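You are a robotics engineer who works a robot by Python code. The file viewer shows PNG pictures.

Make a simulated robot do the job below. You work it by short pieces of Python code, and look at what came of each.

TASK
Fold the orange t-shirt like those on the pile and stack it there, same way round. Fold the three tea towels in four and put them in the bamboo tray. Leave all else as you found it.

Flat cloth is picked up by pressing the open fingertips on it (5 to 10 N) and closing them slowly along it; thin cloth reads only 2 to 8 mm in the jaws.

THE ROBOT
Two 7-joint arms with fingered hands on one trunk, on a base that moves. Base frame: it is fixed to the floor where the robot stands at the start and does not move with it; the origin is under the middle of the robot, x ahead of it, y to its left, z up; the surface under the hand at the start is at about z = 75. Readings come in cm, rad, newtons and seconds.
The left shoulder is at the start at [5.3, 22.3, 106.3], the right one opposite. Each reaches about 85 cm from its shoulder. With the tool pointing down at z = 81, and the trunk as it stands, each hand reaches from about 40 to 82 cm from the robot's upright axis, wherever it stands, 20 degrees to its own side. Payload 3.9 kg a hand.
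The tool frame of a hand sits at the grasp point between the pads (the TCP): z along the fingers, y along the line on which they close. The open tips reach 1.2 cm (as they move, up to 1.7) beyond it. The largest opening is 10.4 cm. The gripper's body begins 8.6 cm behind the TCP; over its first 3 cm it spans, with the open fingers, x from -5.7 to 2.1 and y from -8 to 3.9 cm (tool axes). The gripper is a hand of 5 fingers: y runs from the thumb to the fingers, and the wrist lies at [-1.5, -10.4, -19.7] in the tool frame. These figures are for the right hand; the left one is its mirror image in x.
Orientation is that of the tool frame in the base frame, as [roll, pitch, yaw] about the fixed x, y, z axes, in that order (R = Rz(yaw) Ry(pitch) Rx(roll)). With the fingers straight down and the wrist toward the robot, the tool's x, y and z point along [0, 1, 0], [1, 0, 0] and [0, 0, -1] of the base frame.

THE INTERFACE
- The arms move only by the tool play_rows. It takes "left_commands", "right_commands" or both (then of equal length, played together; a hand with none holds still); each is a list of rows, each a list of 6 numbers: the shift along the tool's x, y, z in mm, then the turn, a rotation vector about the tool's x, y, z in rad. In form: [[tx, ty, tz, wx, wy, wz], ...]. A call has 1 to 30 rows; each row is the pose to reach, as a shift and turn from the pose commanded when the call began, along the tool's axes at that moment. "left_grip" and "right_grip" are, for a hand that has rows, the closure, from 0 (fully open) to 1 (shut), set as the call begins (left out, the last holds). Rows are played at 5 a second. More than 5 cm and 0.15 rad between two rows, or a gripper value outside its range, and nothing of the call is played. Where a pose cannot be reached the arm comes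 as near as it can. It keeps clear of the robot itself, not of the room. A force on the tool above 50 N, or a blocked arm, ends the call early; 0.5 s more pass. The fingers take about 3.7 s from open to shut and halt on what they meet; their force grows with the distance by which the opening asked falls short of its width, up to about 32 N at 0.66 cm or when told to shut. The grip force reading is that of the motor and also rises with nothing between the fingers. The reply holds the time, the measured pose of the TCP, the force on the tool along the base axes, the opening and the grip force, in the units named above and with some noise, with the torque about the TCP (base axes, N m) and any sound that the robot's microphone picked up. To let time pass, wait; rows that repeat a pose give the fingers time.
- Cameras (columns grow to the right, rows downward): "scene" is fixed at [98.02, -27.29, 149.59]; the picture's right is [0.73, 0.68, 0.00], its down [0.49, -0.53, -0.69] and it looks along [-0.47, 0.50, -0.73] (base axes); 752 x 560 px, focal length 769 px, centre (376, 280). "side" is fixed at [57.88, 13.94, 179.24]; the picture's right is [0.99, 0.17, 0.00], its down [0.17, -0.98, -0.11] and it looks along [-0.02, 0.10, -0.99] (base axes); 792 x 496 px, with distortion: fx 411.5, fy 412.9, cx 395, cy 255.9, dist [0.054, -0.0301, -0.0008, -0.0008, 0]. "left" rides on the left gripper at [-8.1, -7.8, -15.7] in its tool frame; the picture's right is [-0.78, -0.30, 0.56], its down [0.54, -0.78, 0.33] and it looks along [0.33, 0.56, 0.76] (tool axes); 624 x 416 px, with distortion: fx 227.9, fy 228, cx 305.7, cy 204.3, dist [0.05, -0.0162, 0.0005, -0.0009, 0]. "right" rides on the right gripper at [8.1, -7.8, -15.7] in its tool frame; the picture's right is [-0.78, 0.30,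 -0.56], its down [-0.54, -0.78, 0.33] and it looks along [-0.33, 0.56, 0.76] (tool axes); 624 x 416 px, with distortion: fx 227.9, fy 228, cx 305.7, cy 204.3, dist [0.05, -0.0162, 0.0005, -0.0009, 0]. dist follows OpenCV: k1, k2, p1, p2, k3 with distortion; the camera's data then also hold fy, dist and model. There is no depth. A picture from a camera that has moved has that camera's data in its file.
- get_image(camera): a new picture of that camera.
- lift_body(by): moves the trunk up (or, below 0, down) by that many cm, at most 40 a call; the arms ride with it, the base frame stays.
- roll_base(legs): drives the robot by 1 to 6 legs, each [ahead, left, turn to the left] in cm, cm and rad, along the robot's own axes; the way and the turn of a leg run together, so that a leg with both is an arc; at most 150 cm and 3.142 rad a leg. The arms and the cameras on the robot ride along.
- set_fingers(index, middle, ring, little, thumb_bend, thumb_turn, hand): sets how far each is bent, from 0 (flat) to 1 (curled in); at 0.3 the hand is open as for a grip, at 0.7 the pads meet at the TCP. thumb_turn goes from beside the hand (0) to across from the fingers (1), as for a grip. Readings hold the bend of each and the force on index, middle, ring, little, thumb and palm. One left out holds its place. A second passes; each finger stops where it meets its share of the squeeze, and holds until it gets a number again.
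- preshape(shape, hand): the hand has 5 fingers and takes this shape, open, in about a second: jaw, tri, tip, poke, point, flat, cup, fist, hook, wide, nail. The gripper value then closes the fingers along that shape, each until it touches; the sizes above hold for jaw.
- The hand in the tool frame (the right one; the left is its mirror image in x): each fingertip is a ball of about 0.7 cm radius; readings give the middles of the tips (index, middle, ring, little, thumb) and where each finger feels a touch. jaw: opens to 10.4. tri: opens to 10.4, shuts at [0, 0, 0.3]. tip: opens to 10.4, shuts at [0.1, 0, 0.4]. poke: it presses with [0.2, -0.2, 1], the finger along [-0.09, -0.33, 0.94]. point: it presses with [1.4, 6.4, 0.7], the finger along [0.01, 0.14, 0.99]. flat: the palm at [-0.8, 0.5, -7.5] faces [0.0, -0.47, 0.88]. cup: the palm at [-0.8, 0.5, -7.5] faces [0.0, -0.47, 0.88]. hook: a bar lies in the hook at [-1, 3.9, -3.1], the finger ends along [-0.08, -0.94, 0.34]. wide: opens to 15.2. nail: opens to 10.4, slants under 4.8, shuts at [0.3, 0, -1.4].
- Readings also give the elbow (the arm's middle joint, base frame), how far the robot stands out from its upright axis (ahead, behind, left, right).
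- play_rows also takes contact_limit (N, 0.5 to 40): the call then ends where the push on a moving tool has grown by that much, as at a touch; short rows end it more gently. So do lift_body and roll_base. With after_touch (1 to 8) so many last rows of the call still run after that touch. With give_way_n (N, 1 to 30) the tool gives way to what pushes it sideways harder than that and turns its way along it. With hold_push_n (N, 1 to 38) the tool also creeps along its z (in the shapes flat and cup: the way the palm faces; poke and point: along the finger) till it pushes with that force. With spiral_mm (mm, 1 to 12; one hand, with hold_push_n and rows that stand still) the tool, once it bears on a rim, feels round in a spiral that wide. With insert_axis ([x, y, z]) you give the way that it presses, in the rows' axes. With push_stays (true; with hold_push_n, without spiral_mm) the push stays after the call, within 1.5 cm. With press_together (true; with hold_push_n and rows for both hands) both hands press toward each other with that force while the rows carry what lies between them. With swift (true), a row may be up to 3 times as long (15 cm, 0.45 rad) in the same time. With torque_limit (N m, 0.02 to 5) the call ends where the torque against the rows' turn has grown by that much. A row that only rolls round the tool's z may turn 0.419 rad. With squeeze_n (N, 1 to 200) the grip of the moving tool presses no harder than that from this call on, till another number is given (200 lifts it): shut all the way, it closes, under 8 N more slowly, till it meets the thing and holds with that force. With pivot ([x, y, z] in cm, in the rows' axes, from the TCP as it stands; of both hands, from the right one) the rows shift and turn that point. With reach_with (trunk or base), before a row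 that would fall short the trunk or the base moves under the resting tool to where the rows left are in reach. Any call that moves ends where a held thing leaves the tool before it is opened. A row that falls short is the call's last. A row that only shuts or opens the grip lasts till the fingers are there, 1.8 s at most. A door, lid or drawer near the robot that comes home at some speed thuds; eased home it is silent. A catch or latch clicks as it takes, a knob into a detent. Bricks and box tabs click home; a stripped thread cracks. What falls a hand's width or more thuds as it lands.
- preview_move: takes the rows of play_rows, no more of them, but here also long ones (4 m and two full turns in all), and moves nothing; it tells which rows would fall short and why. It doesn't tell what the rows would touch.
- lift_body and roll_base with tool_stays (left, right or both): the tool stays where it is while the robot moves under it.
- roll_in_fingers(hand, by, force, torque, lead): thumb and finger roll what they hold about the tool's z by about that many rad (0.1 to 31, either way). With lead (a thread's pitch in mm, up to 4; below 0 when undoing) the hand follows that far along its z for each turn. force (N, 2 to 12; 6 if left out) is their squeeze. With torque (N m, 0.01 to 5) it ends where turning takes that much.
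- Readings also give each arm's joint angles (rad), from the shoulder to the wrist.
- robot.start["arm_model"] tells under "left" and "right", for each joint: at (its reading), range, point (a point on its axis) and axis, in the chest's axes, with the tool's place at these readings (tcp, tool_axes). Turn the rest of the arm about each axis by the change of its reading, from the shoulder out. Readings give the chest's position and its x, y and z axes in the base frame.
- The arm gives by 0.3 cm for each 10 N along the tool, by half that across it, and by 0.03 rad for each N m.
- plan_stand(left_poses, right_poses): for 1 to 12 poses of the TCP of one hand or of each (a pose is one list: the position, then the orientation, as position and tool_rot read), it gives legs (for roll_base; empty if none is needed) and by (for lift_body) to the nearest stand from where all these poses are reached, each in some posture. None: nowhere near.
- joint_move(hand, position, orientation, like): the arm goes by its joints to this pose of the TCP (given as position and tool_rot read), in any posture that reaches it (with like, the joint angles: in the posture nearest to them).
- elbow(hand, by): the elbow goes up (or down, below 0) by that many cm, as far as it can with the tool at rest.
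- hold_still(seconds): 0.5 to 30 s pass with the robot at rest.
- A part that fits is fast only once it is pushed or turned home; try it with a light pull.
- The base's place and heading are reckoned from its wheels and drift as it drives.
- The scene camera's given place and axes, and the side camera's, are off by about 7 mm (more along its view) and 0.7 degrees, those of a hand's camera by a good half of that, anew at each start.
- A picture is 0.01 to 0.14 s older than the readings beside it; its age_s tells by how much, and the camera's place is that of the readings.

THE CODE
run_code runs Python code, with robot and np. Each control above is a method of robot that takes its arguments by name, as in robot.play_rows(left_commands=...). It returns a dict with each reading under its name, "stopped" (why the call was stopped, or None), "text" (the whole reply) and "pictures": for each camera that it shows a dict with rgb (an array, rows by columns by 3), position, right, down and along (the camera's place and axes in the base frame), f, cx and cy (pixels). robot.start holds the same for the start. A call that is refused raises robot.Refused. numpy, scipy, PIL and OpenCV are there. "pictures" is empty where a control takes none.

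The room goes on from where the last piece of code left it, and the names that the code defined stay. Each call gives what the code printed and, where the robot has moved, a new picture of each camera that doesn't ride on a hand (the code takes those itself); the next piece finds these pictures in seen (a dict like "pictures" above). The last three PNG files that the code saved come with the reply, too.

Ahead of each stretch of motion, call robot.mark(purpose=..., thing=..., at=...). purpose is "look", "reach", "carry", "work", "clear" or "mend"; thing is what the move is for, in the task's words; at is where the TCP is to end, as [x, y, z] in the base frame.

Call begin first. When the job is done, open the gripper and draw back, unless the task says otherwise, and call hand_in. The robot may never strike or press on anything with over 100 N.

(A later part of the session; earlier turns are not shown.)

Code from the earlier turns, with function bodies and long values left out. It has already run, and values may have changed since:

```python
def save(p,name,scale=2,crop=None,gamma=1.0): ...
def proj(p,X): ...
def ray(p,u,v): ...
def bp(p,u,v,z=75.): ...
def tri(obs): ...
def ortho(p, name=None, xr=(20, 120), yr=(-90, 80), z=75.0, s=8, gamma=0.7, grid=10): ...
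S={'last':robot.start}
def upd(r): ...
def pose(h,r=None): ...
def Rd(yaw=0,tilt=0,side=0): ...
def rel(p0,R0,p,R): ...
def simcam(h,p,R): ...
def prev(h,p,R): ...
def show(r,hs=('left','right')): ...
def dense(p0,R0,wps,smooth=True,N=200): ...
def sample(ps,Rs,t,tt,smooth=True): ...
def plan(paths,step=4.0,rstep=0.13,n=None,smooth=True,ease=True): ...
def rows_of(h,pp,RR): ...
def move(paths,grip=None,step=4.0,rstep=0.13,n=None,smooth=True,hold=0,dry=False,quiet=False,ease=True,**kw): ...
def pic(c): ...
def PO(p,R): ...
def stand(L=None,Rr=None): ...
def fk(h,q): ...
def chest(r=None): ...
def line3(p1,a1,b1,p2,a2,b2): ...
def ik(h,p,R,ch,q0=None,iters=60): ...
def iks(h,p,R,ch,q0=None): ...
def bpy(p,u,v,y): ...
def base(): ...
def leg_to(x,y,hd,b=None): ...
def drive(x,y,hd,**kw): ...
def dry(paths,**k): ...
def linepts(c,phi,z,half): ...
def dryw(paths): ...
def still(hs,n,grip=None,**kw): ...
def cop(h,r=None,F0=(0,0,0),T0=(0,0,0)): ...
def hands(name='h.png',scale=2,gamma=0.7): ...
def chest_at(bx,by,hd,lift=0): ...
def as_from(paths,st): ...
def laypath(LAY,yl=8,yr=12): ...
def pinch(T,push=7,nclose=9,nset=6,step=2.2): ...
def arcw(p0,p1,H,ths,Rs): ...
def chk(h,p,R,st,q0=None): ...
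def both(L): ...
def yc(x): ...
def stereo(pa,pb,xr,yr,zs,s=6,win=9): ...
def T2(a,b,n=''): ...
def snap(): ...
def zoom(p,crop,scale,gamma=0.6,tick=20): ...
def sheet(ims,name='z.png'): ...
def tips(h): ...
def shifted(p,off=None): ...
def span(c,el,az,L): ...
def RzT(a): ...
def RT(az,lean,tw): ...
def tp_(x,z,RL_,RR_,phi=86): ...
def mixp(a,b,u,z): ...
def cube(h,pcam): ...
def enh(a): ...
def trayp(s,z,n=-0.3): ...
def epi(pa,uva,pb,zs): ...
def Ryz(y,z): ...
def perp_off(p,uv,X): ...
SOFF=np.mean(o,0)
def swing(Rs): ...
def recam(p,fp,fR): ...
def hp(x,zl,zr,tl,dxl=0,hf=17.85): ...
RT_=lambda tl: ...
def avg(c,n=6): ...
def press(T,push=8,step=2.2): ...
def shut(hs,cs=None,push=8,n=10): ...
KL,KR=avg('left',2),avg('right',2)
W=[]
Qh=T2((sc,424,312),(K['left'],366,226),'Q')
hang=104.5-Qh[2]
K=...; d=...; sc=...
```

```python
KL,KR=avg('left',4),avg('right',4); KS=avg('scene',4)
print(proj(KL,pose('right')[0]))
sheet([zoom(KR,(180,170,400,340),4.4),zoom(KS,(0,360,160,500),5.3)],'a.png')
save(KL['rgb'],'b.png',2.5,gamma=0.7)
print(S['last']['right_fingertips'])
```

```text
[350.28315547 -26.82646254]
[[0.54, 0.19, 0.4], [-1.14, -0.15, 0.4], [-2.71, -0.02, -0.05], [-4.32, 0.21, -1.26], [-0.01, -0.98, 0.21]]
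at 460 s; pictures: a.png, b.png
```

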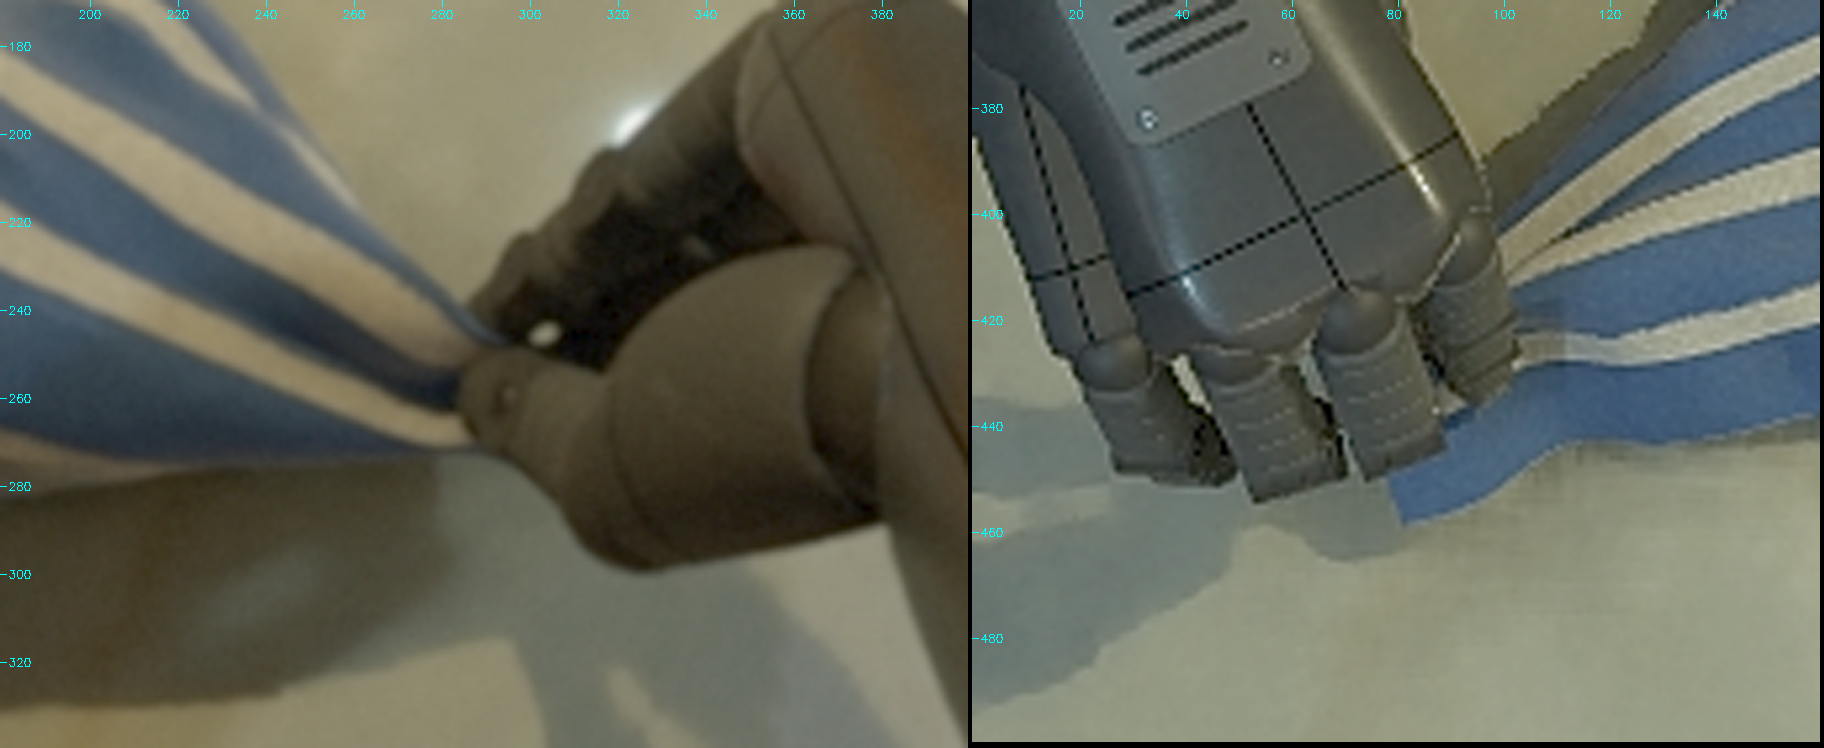

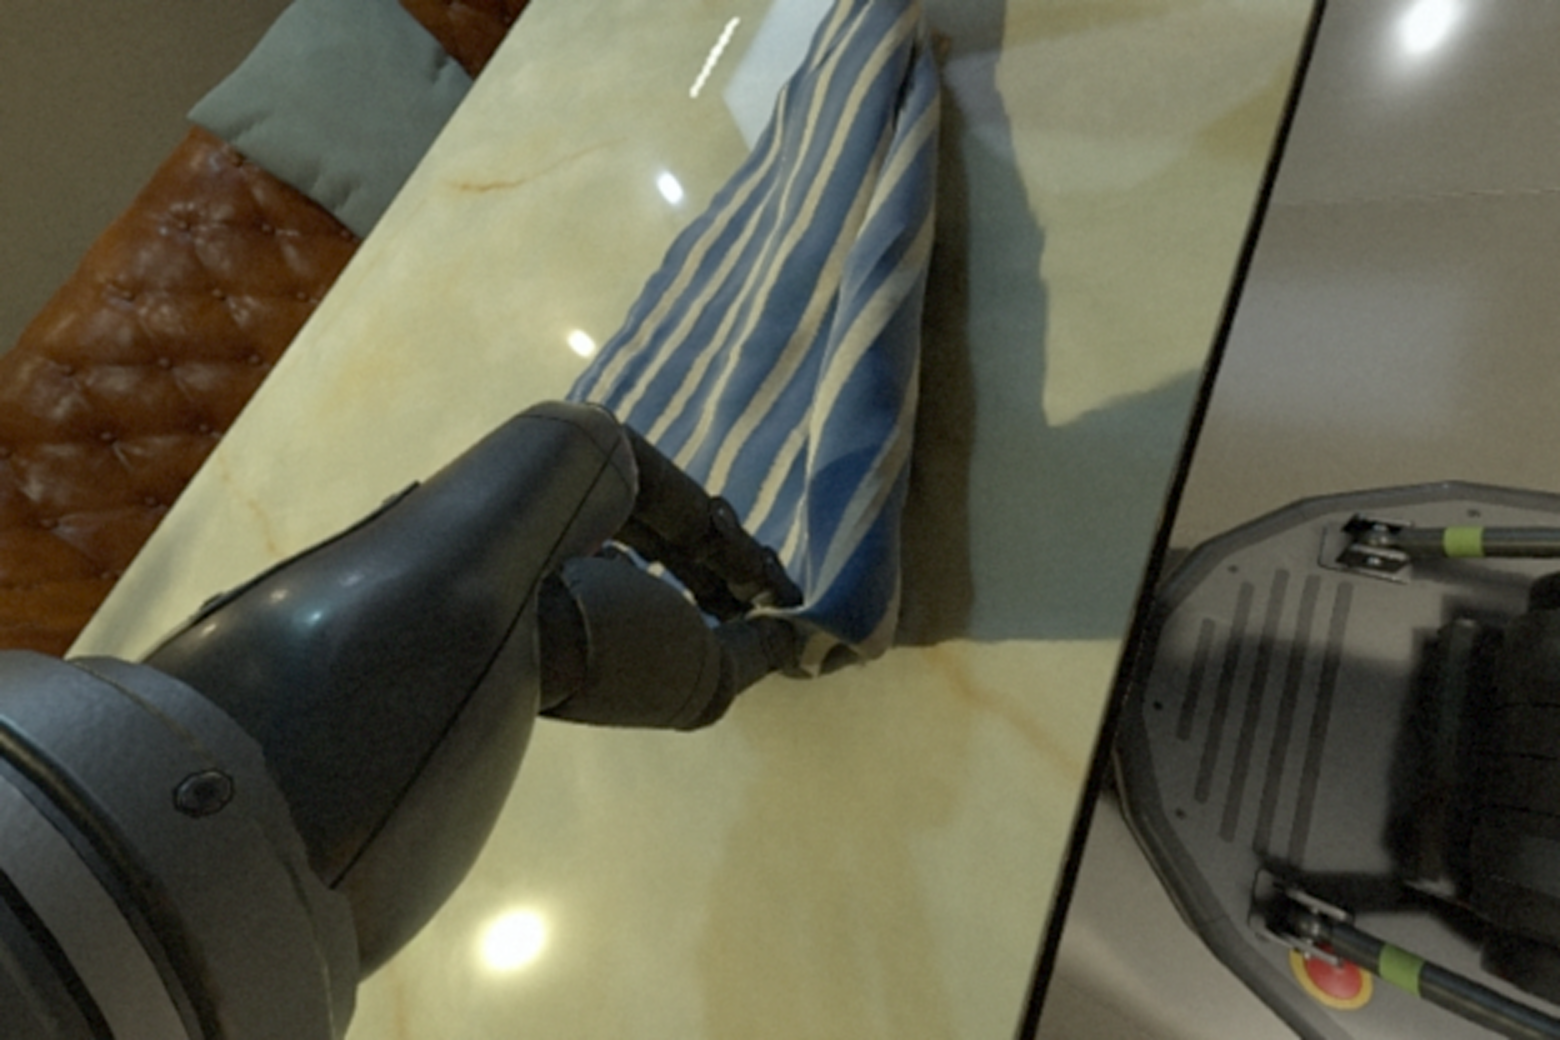

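```python
l0,r0=pose('left')[0],pose('right')[0]
RQ=Rd(-18,0,0); pQ=np.array([55.3,19.5])
robot.mark(purpose='mend',thing='blue tea towel, corners of the long edge',at=[*pQ,76.3])
move({'left':[(l0+[0,0,-1.0],Rd(-50,0,-5))],'right':[(r0+[0.2,0,-1.5],Rd(-12,-3,0))]},n=2,hold=4,grip={'left':0.6,'right':0.63})
P={'left':[(l0+[1,1,4],Rd(-47,0,-3)),(np.array([48,23,84.5]),Rd(-30,0,0)),(np.r_[pQ+[-0.3,0.2],80.8],RQ)],
   'right':[(r0+[1.5,-0.4,-0.3],Rd(-13,-2,0)),(r0+[2.3,-0.6,1.5],Rd(-15,-1,0)),(r0+[2.3,-0.6,3.2],Rd(-18,0,0))]}
d=dry(P); print(d)
move(P,step=3.2)
K=snap(); KL,KR=avg('left',3),avg('right',3); sc=shifted(K['scene'],SOFF)
sheet([zoom(KR,(140,140,400,380),3.6),zoom(K['scene'],(0,360,200,520),5)],'a.png')
sheet([ortho(KL,None,(46,64),(10,28),75.3,32,grid=2),ortho(KR,None,(36,54),(-22,-4),75.5,32,grid=2),ortho(sc,None,(36,54),(-22,-4),75.5,32,grid=2)],'b.png')
```

```text
t 461.2 stopped: None
  left [36.94, 24.19, 78.14] [-3.142, 0.087, 0.7] F [0.7, -0.5, -0.3] open 4.29 gf 0.0 ff [0.1, 0.0, 0.1, 0.0, 0.0, 0.0]
  right [44.26, -15.08, 77.45] [-3.084, -0.003, 1.361] F [0.0, -0.1, -0.5] open 3.91 gf 0.0 ff [0.1, 0.0, 0.0, 0.0, 0.1, 0.0]
[9] every row is in reach
t 464.3 stopped: None
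  left [55.0, 19.62, 80.81] [-3.138, -0.002, 1.253] F [0.4, -0.2, 0.4] open 4.29 gf 0.0 ff [0.0, 0.0, 0.0, 0.1, 0.0, 0.0]
  right [46.46, -15.71, 82.19] [3.138, -0.005, 1.26] F [0.1, -0.3, -0.3] open 3.91 gf 0.0 ff [0.0, 0.0, 0.0, 0.0, 0.1, 0.1]
at 464 s; pictures: scene, side, a.png, b.png
```

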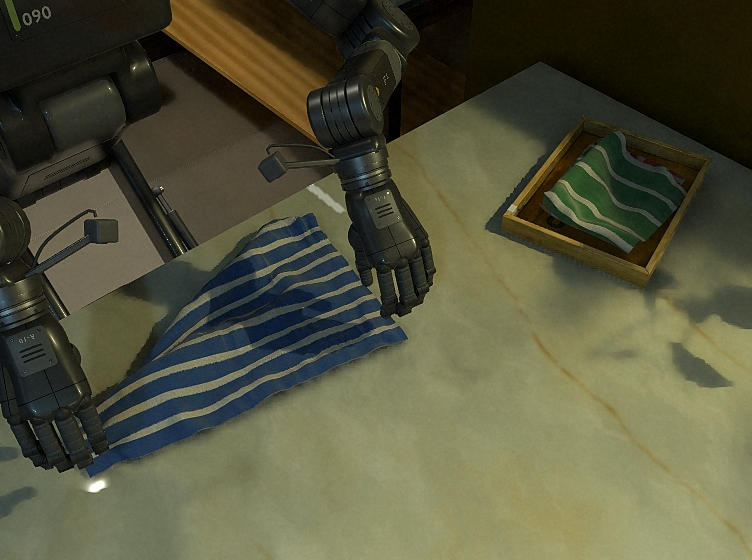

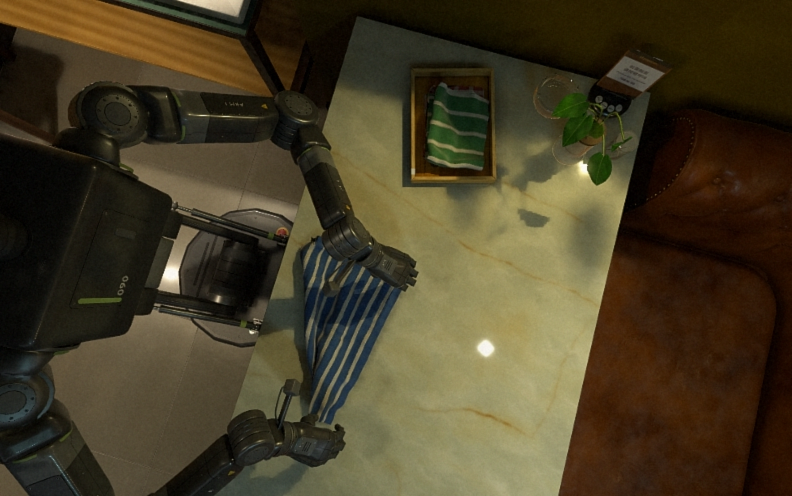

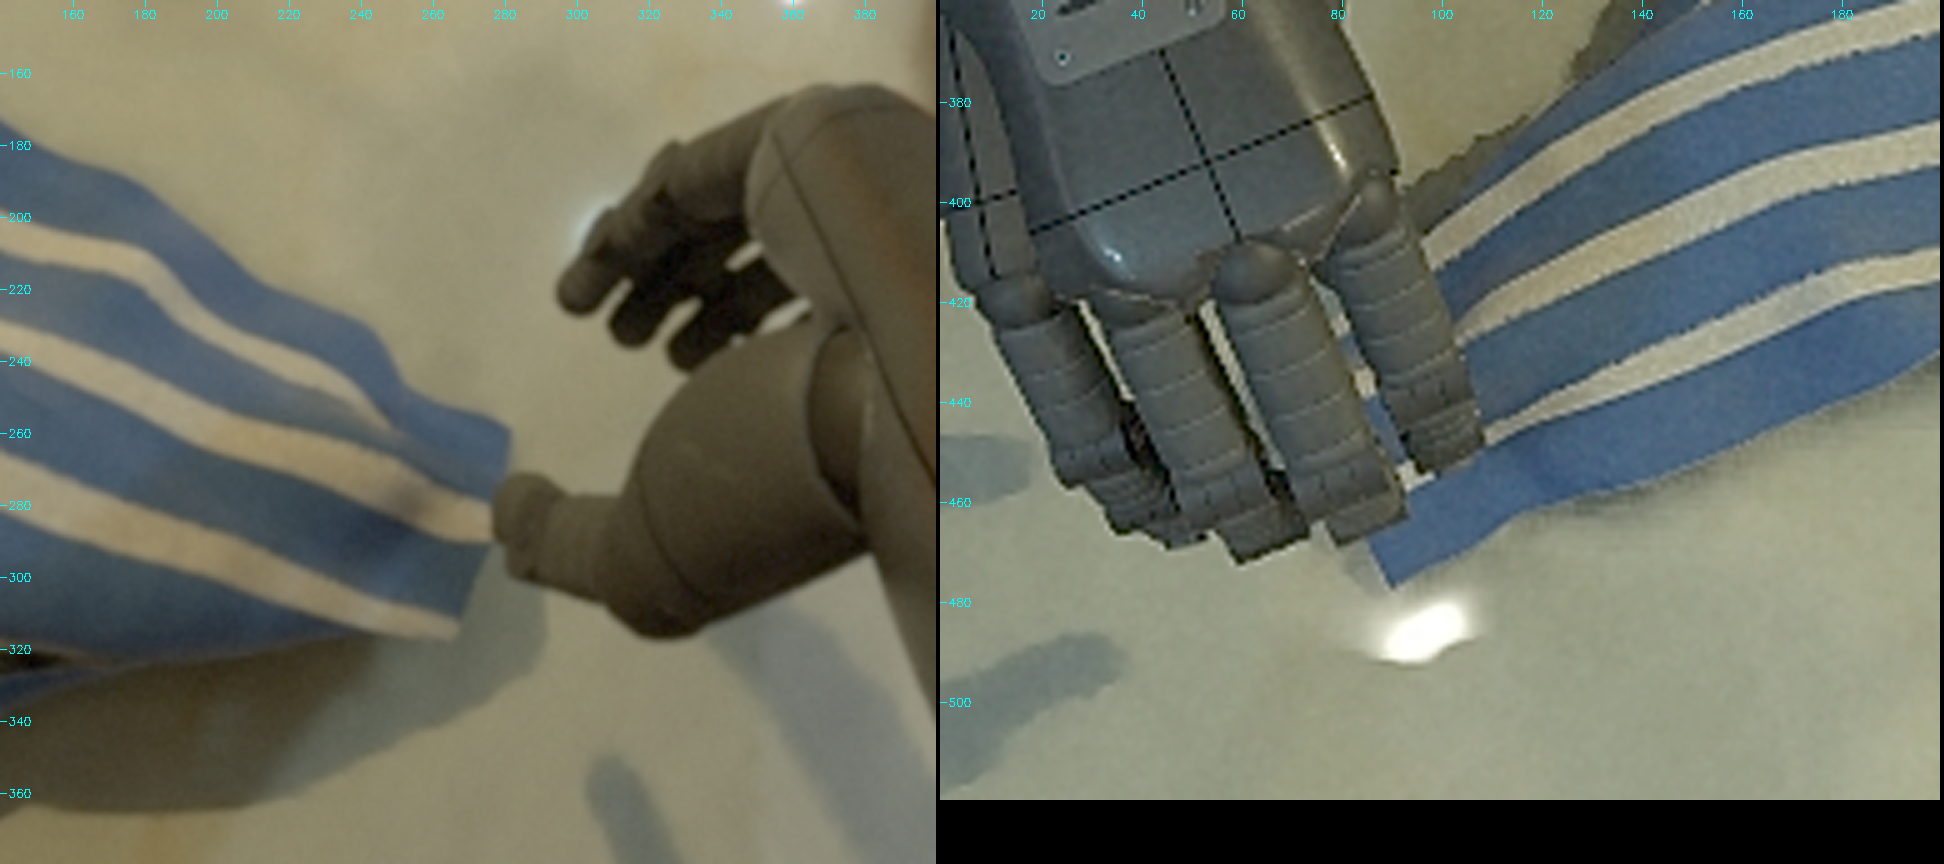

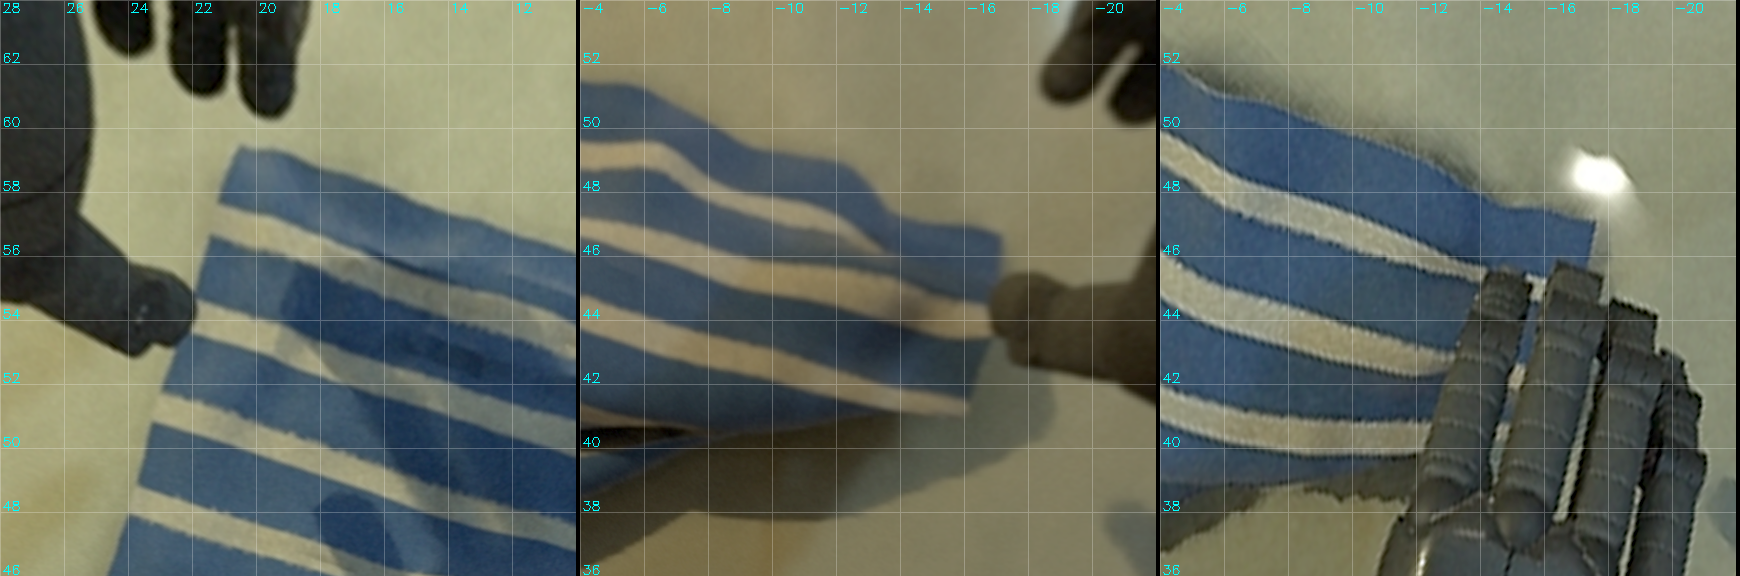

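```python
ex=np.array([np.cos(np.radians(-18)),np.sin(np.radians(-18)),0])
def ftp(F,tl,yaw=-18): 
    R=Rd(yaw,tl,0); return (np.array(F)-R.apply([0,2.65,0.4]),R)
F=np.array([46.15,-15.5,75.95])
robot.mark(purpose='mend',thing='blue tea towel, draw the corner out',at=list((F+4.3*ex).round(1)))
r=move({'right':[ftp(F+[0.3,0,2.6],-14),ftp(F+[0,0,0.5],-20)]},step=1.8,rstep=0.1)
r=still(['right'],4,hold_push_n=3.5)
p0=pose('right')[0]; Rr=Rd(-18,-20,0)
r=move({'right':[(p0+7*ex,Rr)]},step=1.1,hold_push_n=3.5)
K=snap(); KL,KR=avg('left',2),avg('right',2); sc=shifted(K['scene'],SOFF)
sheet([zoom(KR,(140,140,400,400),3.4),zoom(K['scene'],(40,380,260,560),4.5)],'a.png')
print(tips('right'))
```

```text
t 465.7 stopped: None
  right [43.81, -14.78, 77.67] [-2.793, 0.005, 1.253] F [0.1, 0.0, -0.2] open 3.91 gf 0.0 ff [0.0, 0.1, 0.0, 0.0, 0.1, 0.0]
t 466.8 stopped: None
  right [43.72, -14.71, 77.12] [-2.794, 0.005, 1.253] F [0.0, -0.4, 0.5] open 3.91 gf 0.1 ff [0.1, 0.0, 0.0, 0.0, 0.0, 0.0]
t 469.1 stopped: None
  right [50.21, -16.69, 77.04] [-2.803, -0.005, 1.255] F [-2.7, 0.8, 12.2] open 3.82 gf 0.0 ff [0.0, 0.0, 0.0, 0.1, 0.0, 0.0]
[[ 52.44716204 -16.83614554  75.86443737]
 [ 52.07749122 -18.49284608  75.77733513]
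 [ 51.81781117 -20.04052537  76.13251832]
 [ 51.84742407 -21.74959372  77.19985539]
 [ 47.74224995 -15.82381625  77.65362479]]
at 469 s; pictures: scene, side, a.png
```

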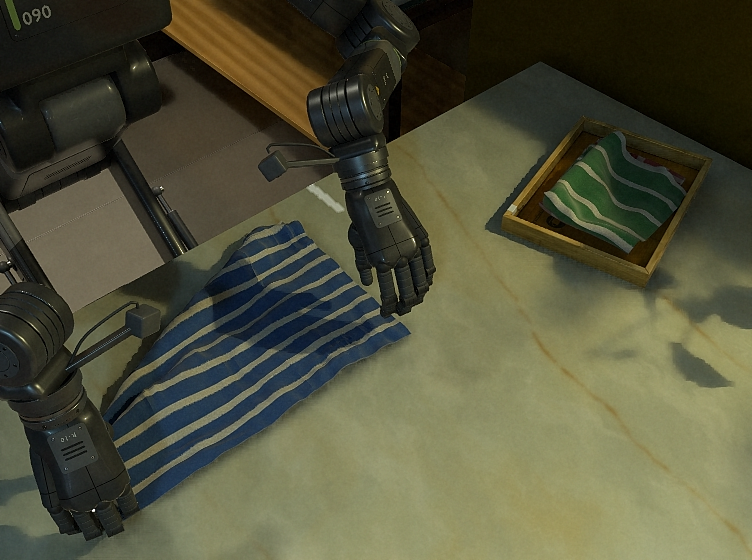

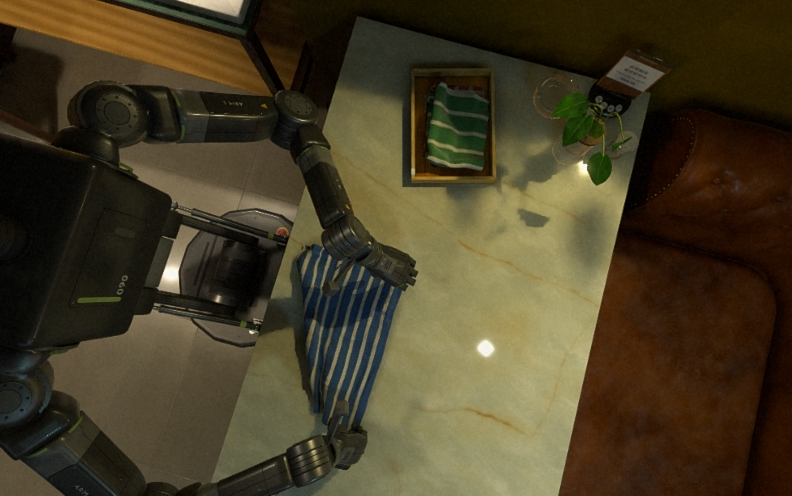

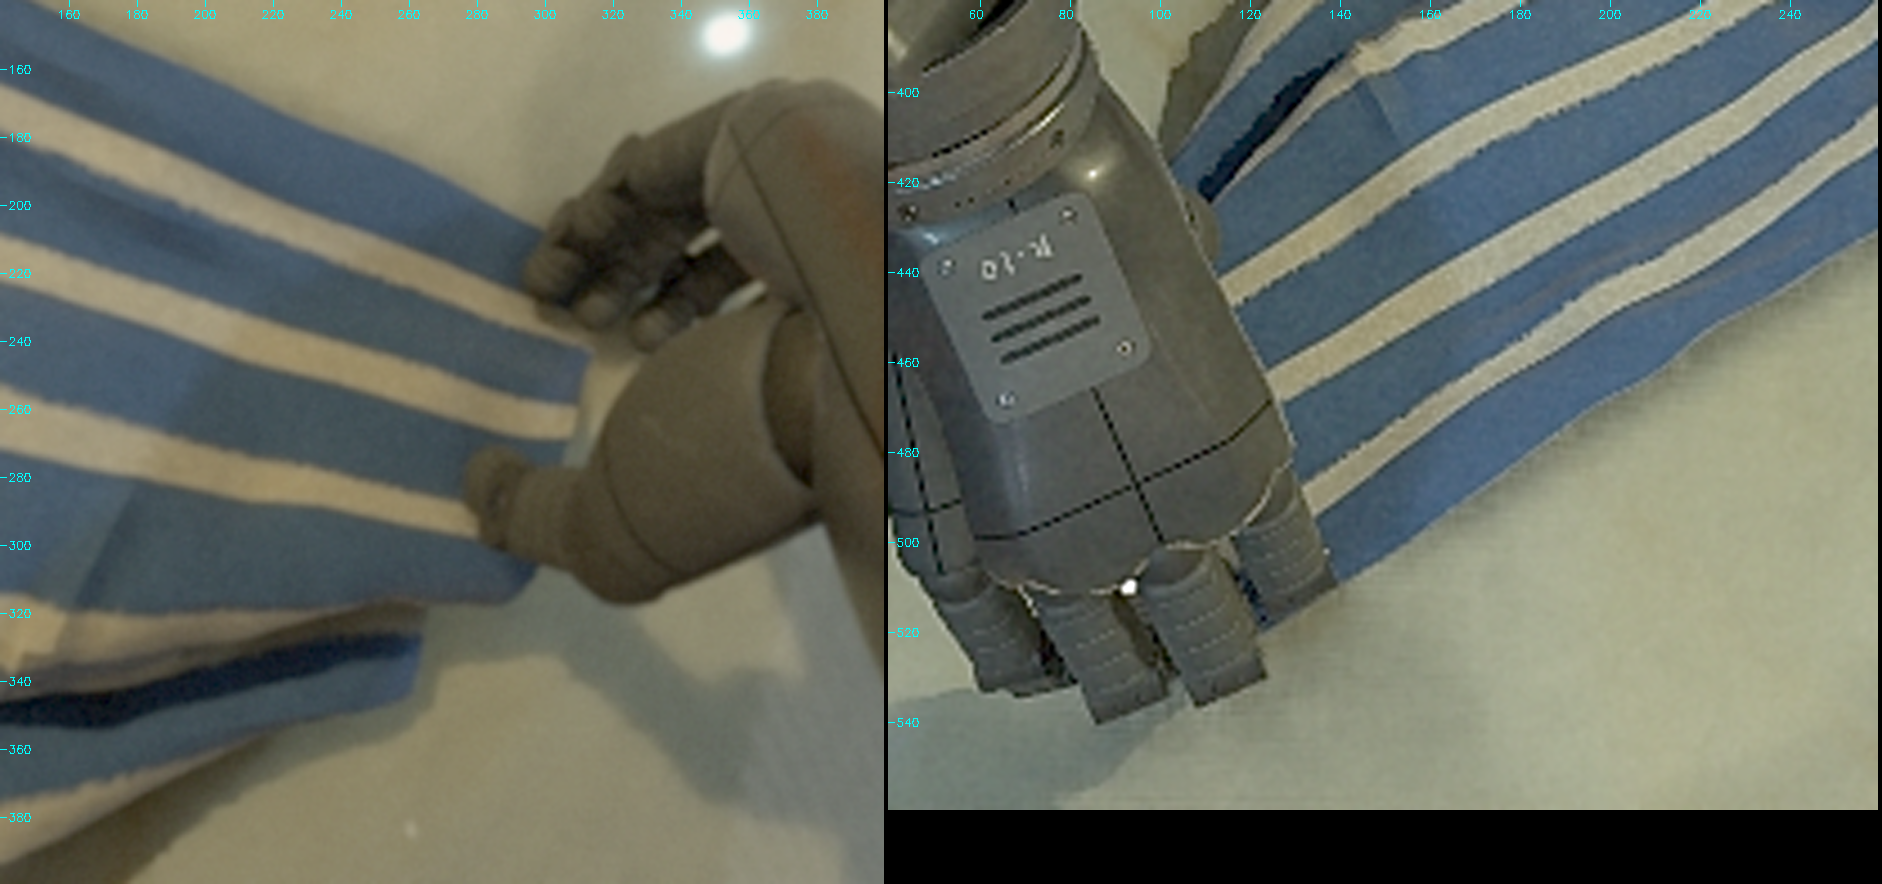

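```python
sheet([ortho(KL,None,(48,64),(10,28),75.3,32,grid=2)],'b.png')
Qn=bp(sc,411,334,75.4); print(Qn)
print(proj(KL,[60.2,19.6,75.3]))
sheet([zoom(KL,(260,170,420,330),5,tick=10)],'a.png')
```

```text
[59.34451451 20.79159616 75.4       ]
[310.1591694 223.5485408]
at 469 s; pictures: b.png, a.png
```

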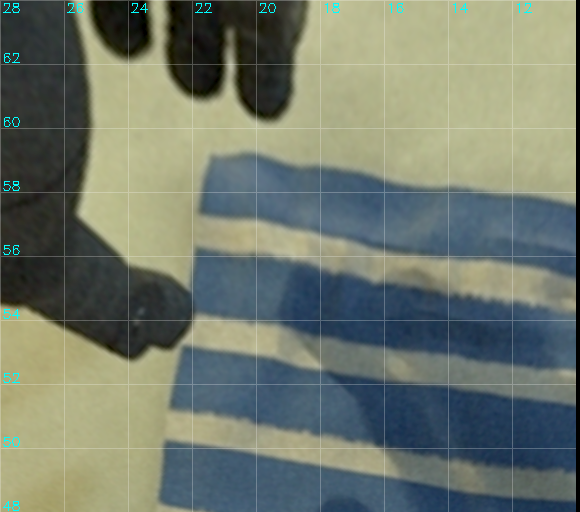

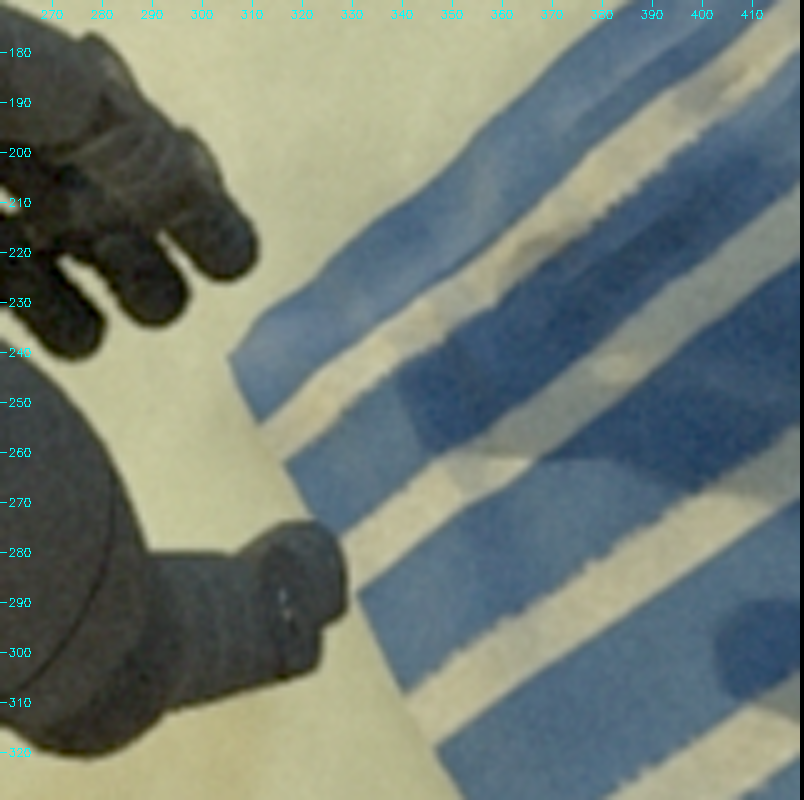

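```python
RQ=Rd(-8,-0.3,0); pQ=np.array([54.9,19.7])
robot.mark(purpose='reach',thing='blue tea towel, corners of the long edge',at=[*pQ,76.3])
cs=press({'left':(np.r_[pQ,77.2],RQ),'right':ftp([52.35,-17.5,76.75],-0.6,-11)})
if cs: r=shut(['left','right'],cs,n=11)
K=snap()
sheet([zoom(K['left'],(220,150,440,340),4),zoom(K['right'],(170,150,390,340),4)],'a.png')
```

```text
t 472.4 stopped: None
  left [54.99, 19.67, 76.27] [3.136, 0.002, 1.429] F [0.4, -0.2, 9.9] open 4.18 gf 0.0 ff [0.0, 0.1, 0.0, 0.0, 0.0, 0.1]
  right [49.6, -17.02, 76.3] [-3.129, 0.004, 1.384] F [-0.5, -1.5, 7.5] open 3.74 gf 0.1 ff [0.0, 0.0, 0.0, 0.0, 0.0, 0.0]
cop {'left': array([ 0.1, -0.6, -0. ]), 'right': array([ 1.1,  2.4, -0. ])}
t 475.2 stopped: None
  left [54.97, 19.63, 76.35] [-3.141, 0.003, 1.429] F [-0.6, -0.4, 7.0] open 0.0 gf 32.5 ff [0.0, 0.1, 0.1, 0.1, 0.1, 0.1]
  right [49.56, -16.95, 76.23] [-3.136, 0.0, 1.388] F [-0.8, -0.4, 7.1] open 0.0 gf 32.0 ff [0.1, 0.1, 0.0, 0.0, 0.1, 0.0]
left [[-0.61, 0.4, 0.43], [0.93, 0.17, 0.45], [2.79, -0.01, -0.01], [4.13, 0.18, -1.2], [-0.04, -0.92, 0.38]] [0.68, 0.71, 0.72, 0.72, 0.7, 1.0]
right [[0.68, 0.24, 0.42], [-1.01, 0.09, 0.29], [-2.77, 0.04, 0.02], [-4.3, 0.2, -1.21], [0.06, -0.96, 0.17]] [0.71, 0.72, 0.72, 0.72, 0.68, 1.0]
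at 475 s; pictures: scene, side, a.png
```

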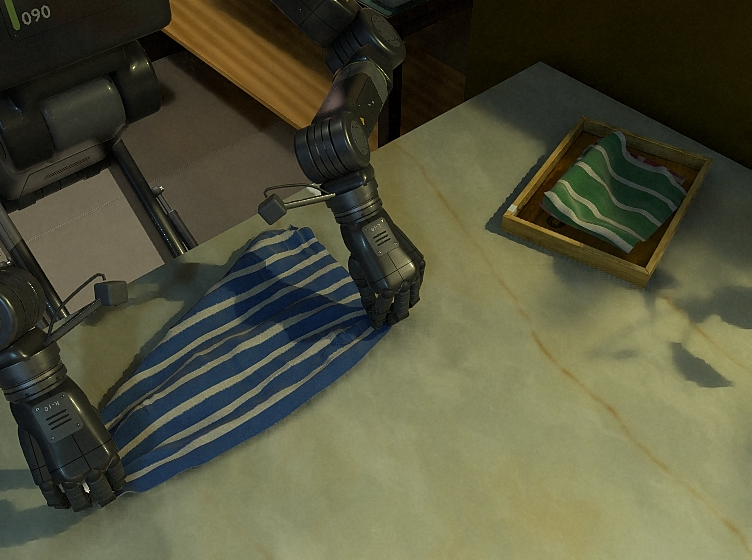

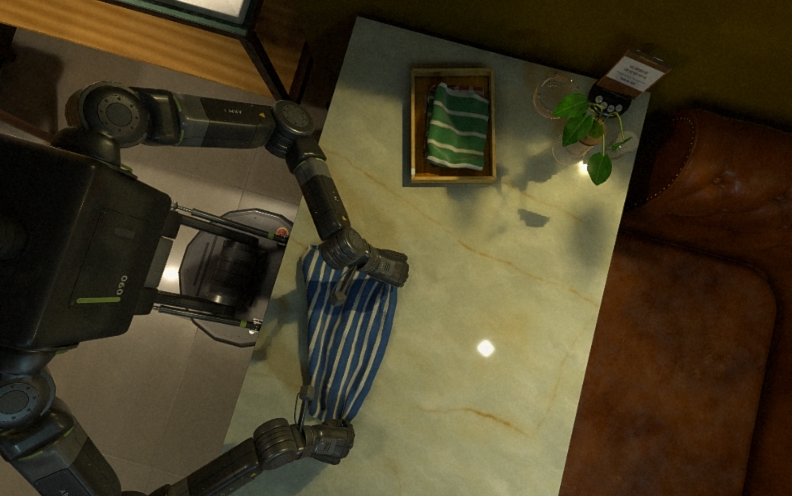

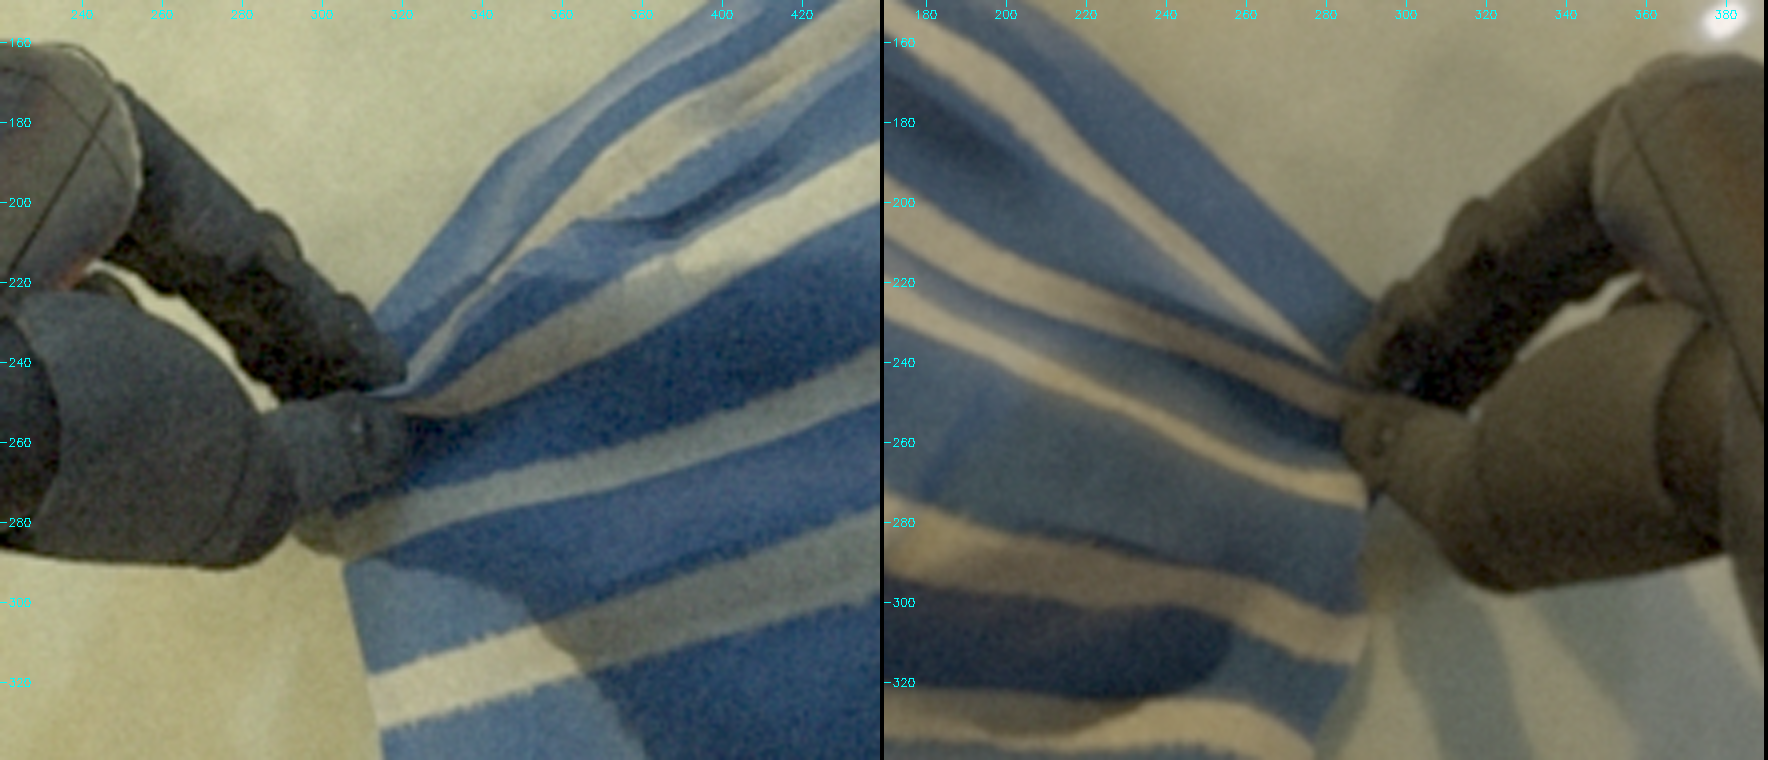

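```python
def hq(x,z,tl=0,yc=4.5,phi=85,hf=18.4,dl=0,dr=0):
    l,rr=linepts((x,yc-(x-45)*0.085),phi,z,hf); l[0]+=dl; rr[0]+=dr
    return (l,Rd(phi-90,tl,0)),(rr,Rd(phi-90,tl,0))
W=[hq(50,85,0,2.4,82.5),hq(44.5,96,-2,3.8,84),hq(41.5,104.5,-4)]
d=dry(both(W),step=3); print(d)
if 'every' in d:
    robot.mark(purpose='work',thing='blue tea towel, hang it flat by its long edge',at=list(W[-1][0][0].round(1)))
    move(both(W),step=3,hold=4)
    K=snap()
    sheet([zoom(K['scene'],(0,60,400,460),2.3),zoom(K['side'],(220,180,420,480),3)],'a.png')
    sheet([zoom(K['left'],(250,100,624,416),2.4),zoom(K['right'],(0,100,374,416),2.4)],'b.png')
```

```text
[13] every row is in reach
t 478.8 stopped: None
  left [43.12, 23.0, 104.13] [-3.068, -0.005, 1.488] F [0.4, -0.5, 0.0] open 0.0 gf 31.9 ff [0.1, 0.1, 0.1, 0.0, 0.0, 0.0]
  right [40.05, -13.53, 104.01] [-3.067, 0.005, 1.477] F [-0.2, 0.2, -0.7] open 0.0 gf 31.3 ff [0.0, 0.0, 0.0, 0.1, 0.0, 0.0]
at 479 s; pictures: scene, side, a.png, b.png
```

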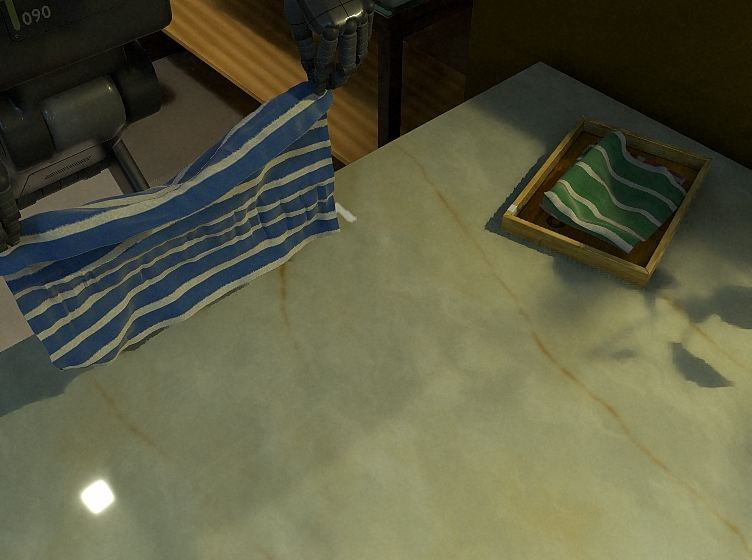

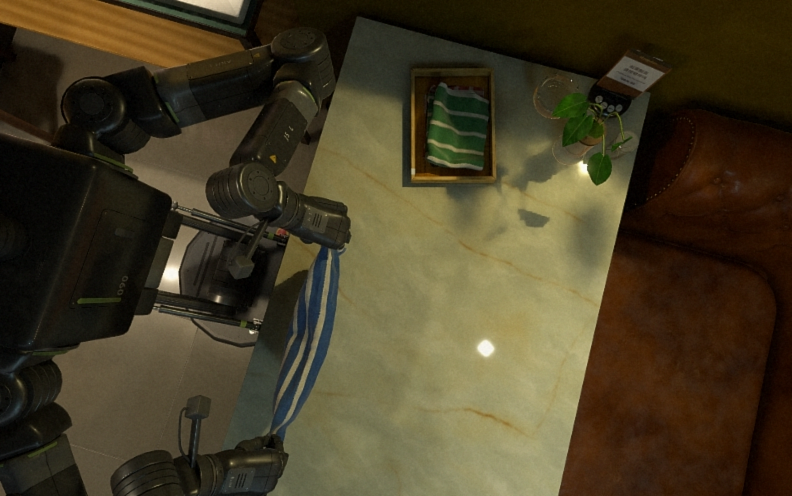

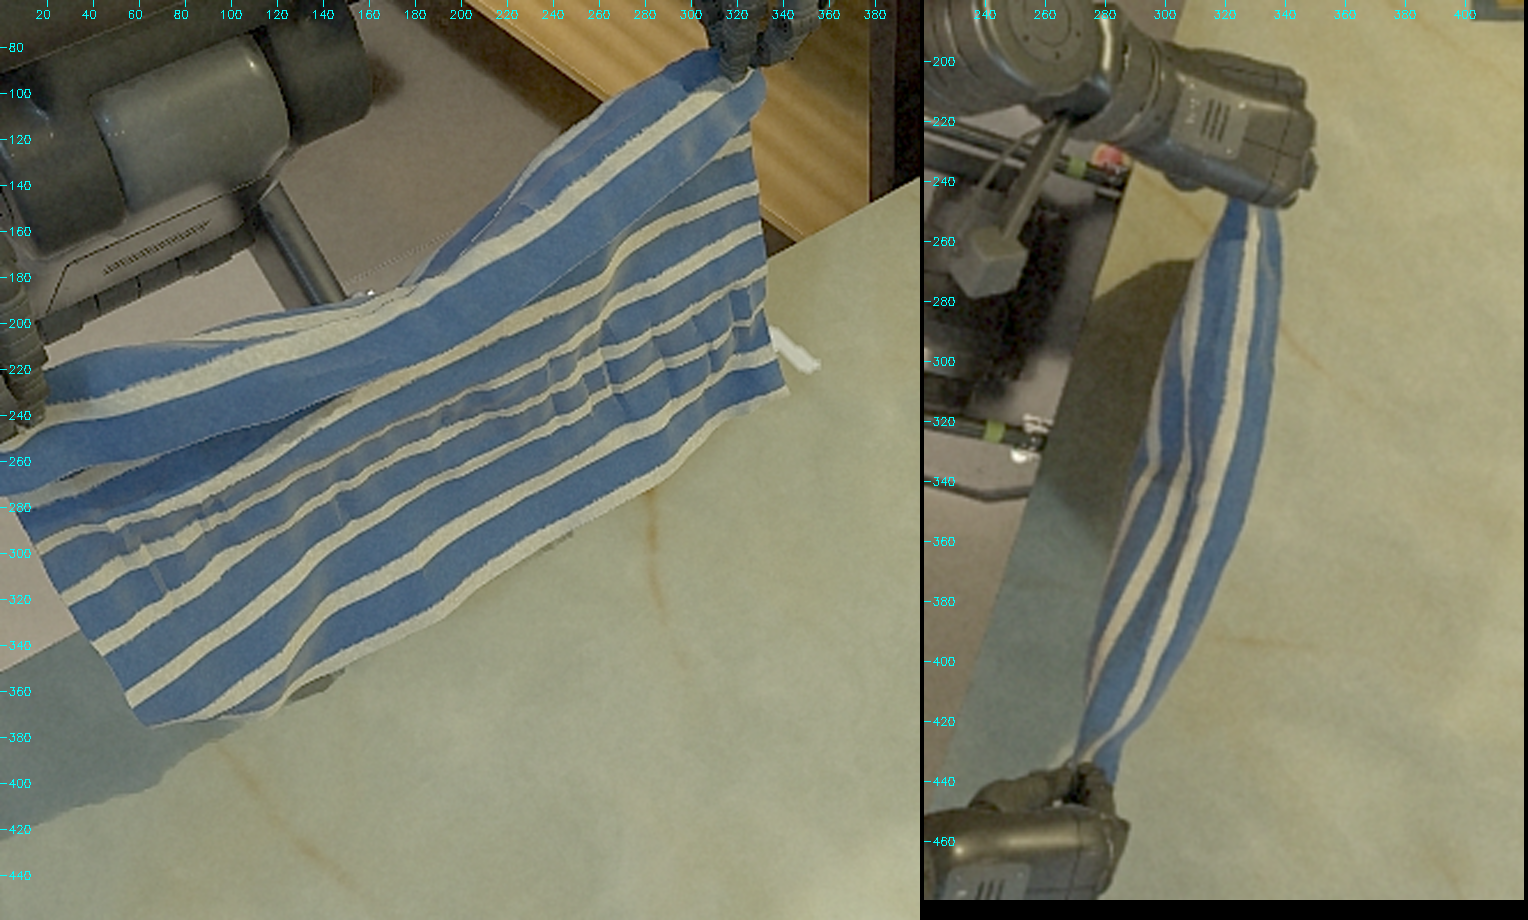

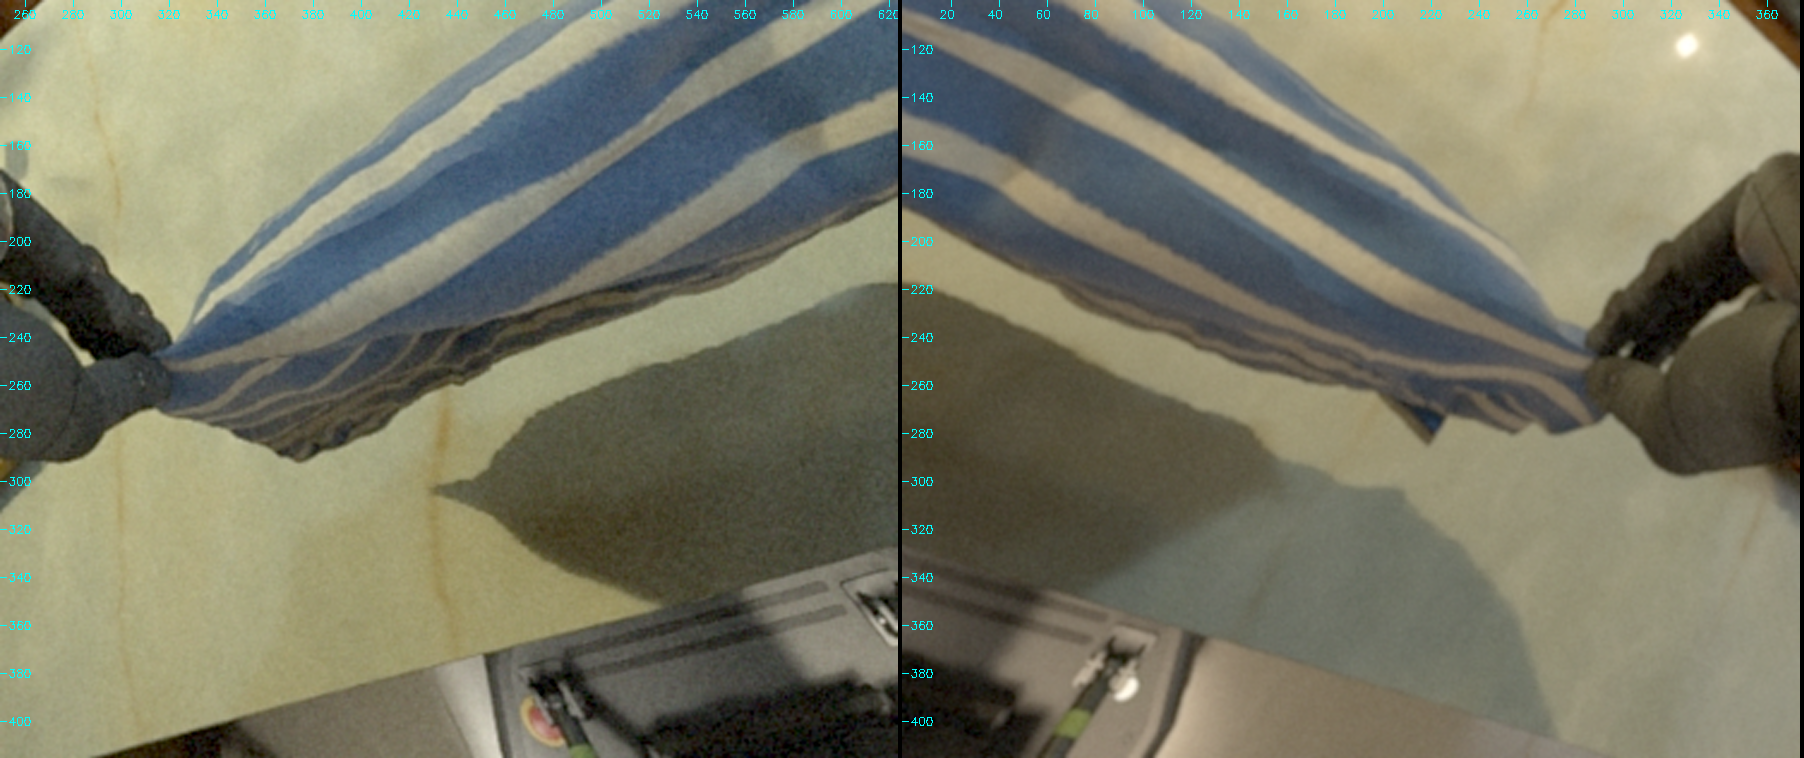

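```python
sc=shifted(K['scene'],SOFF)
for z in (78,80,82): print(bp(sc,341,229,z).round(1),bp(sc,190,325,z).round(1))
T2((sc,341,229),(K['left'],374,291),'P1')
LY=[hq(42.6,100.8,-2,hf=18.7),hq(46.5,98.4,1,hf=18.7),hq(53,92.8,6,hf=18.7),hq(61,86.3,12,hf=18.7),hq(66.5,82.5,15,hf=18.7)]
d=dry(both(LY),step=2.5); print(d)
if 'every' in d:
    robot.mark(purpose='work',thing='blue tea towel, lay it flat',at=list(LY[-1][0][0].round(1)))
    move(both(LY),step=2.5)
    K=snap(); sd=shifted(K['side'],np.array([-0.3,0.3,0])); sc=shifted(K['scene'],SOFF)
    sheet([ortho(sd,None,(36,74),(-24,30),75.3,16,grid=4),ortho(sc,None,(36,74),(-24,30),75.3,16,grid=4)],'a.png')
    sheet([zoom(K['left'],(200,100,624,416),2),zoom(K['right'],(0,100,424,416),2)],'b.png')
```

```text
[41.4 26.7 78. ] [39.9  1.9 78. ]
[43.  25.2 80. ] [41.5  1.1 80. ]
[44.5 23.7 82. ] [43.1  0.3 82. ]
P1 [40.7 27.5 77.1] [array([ 0.9, -0.4]), array([ 0.9, -0. ])]
[17] every row is in reach
t 485.1 stopped: None
  left [68.18, 21.33, 82.52] [2.882, 0.002, 1.48] F [0.7, 0.6, 0.4] open 0.0 gf 31.9 ff [0.0, 0.0, 0.0, 0.1, 0.0, 0.0]
  right [64.85, -15.77, 82.52] [2.883, -0.002, 1.489] F [0.3, -0.5, -0.8] open 0.0 gf 32.2 ff [0.0, 0.0, 0.1, 0.0, 0.0, 0.0]
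at 485 s; pictures: scene, side, a.png, b.png
```

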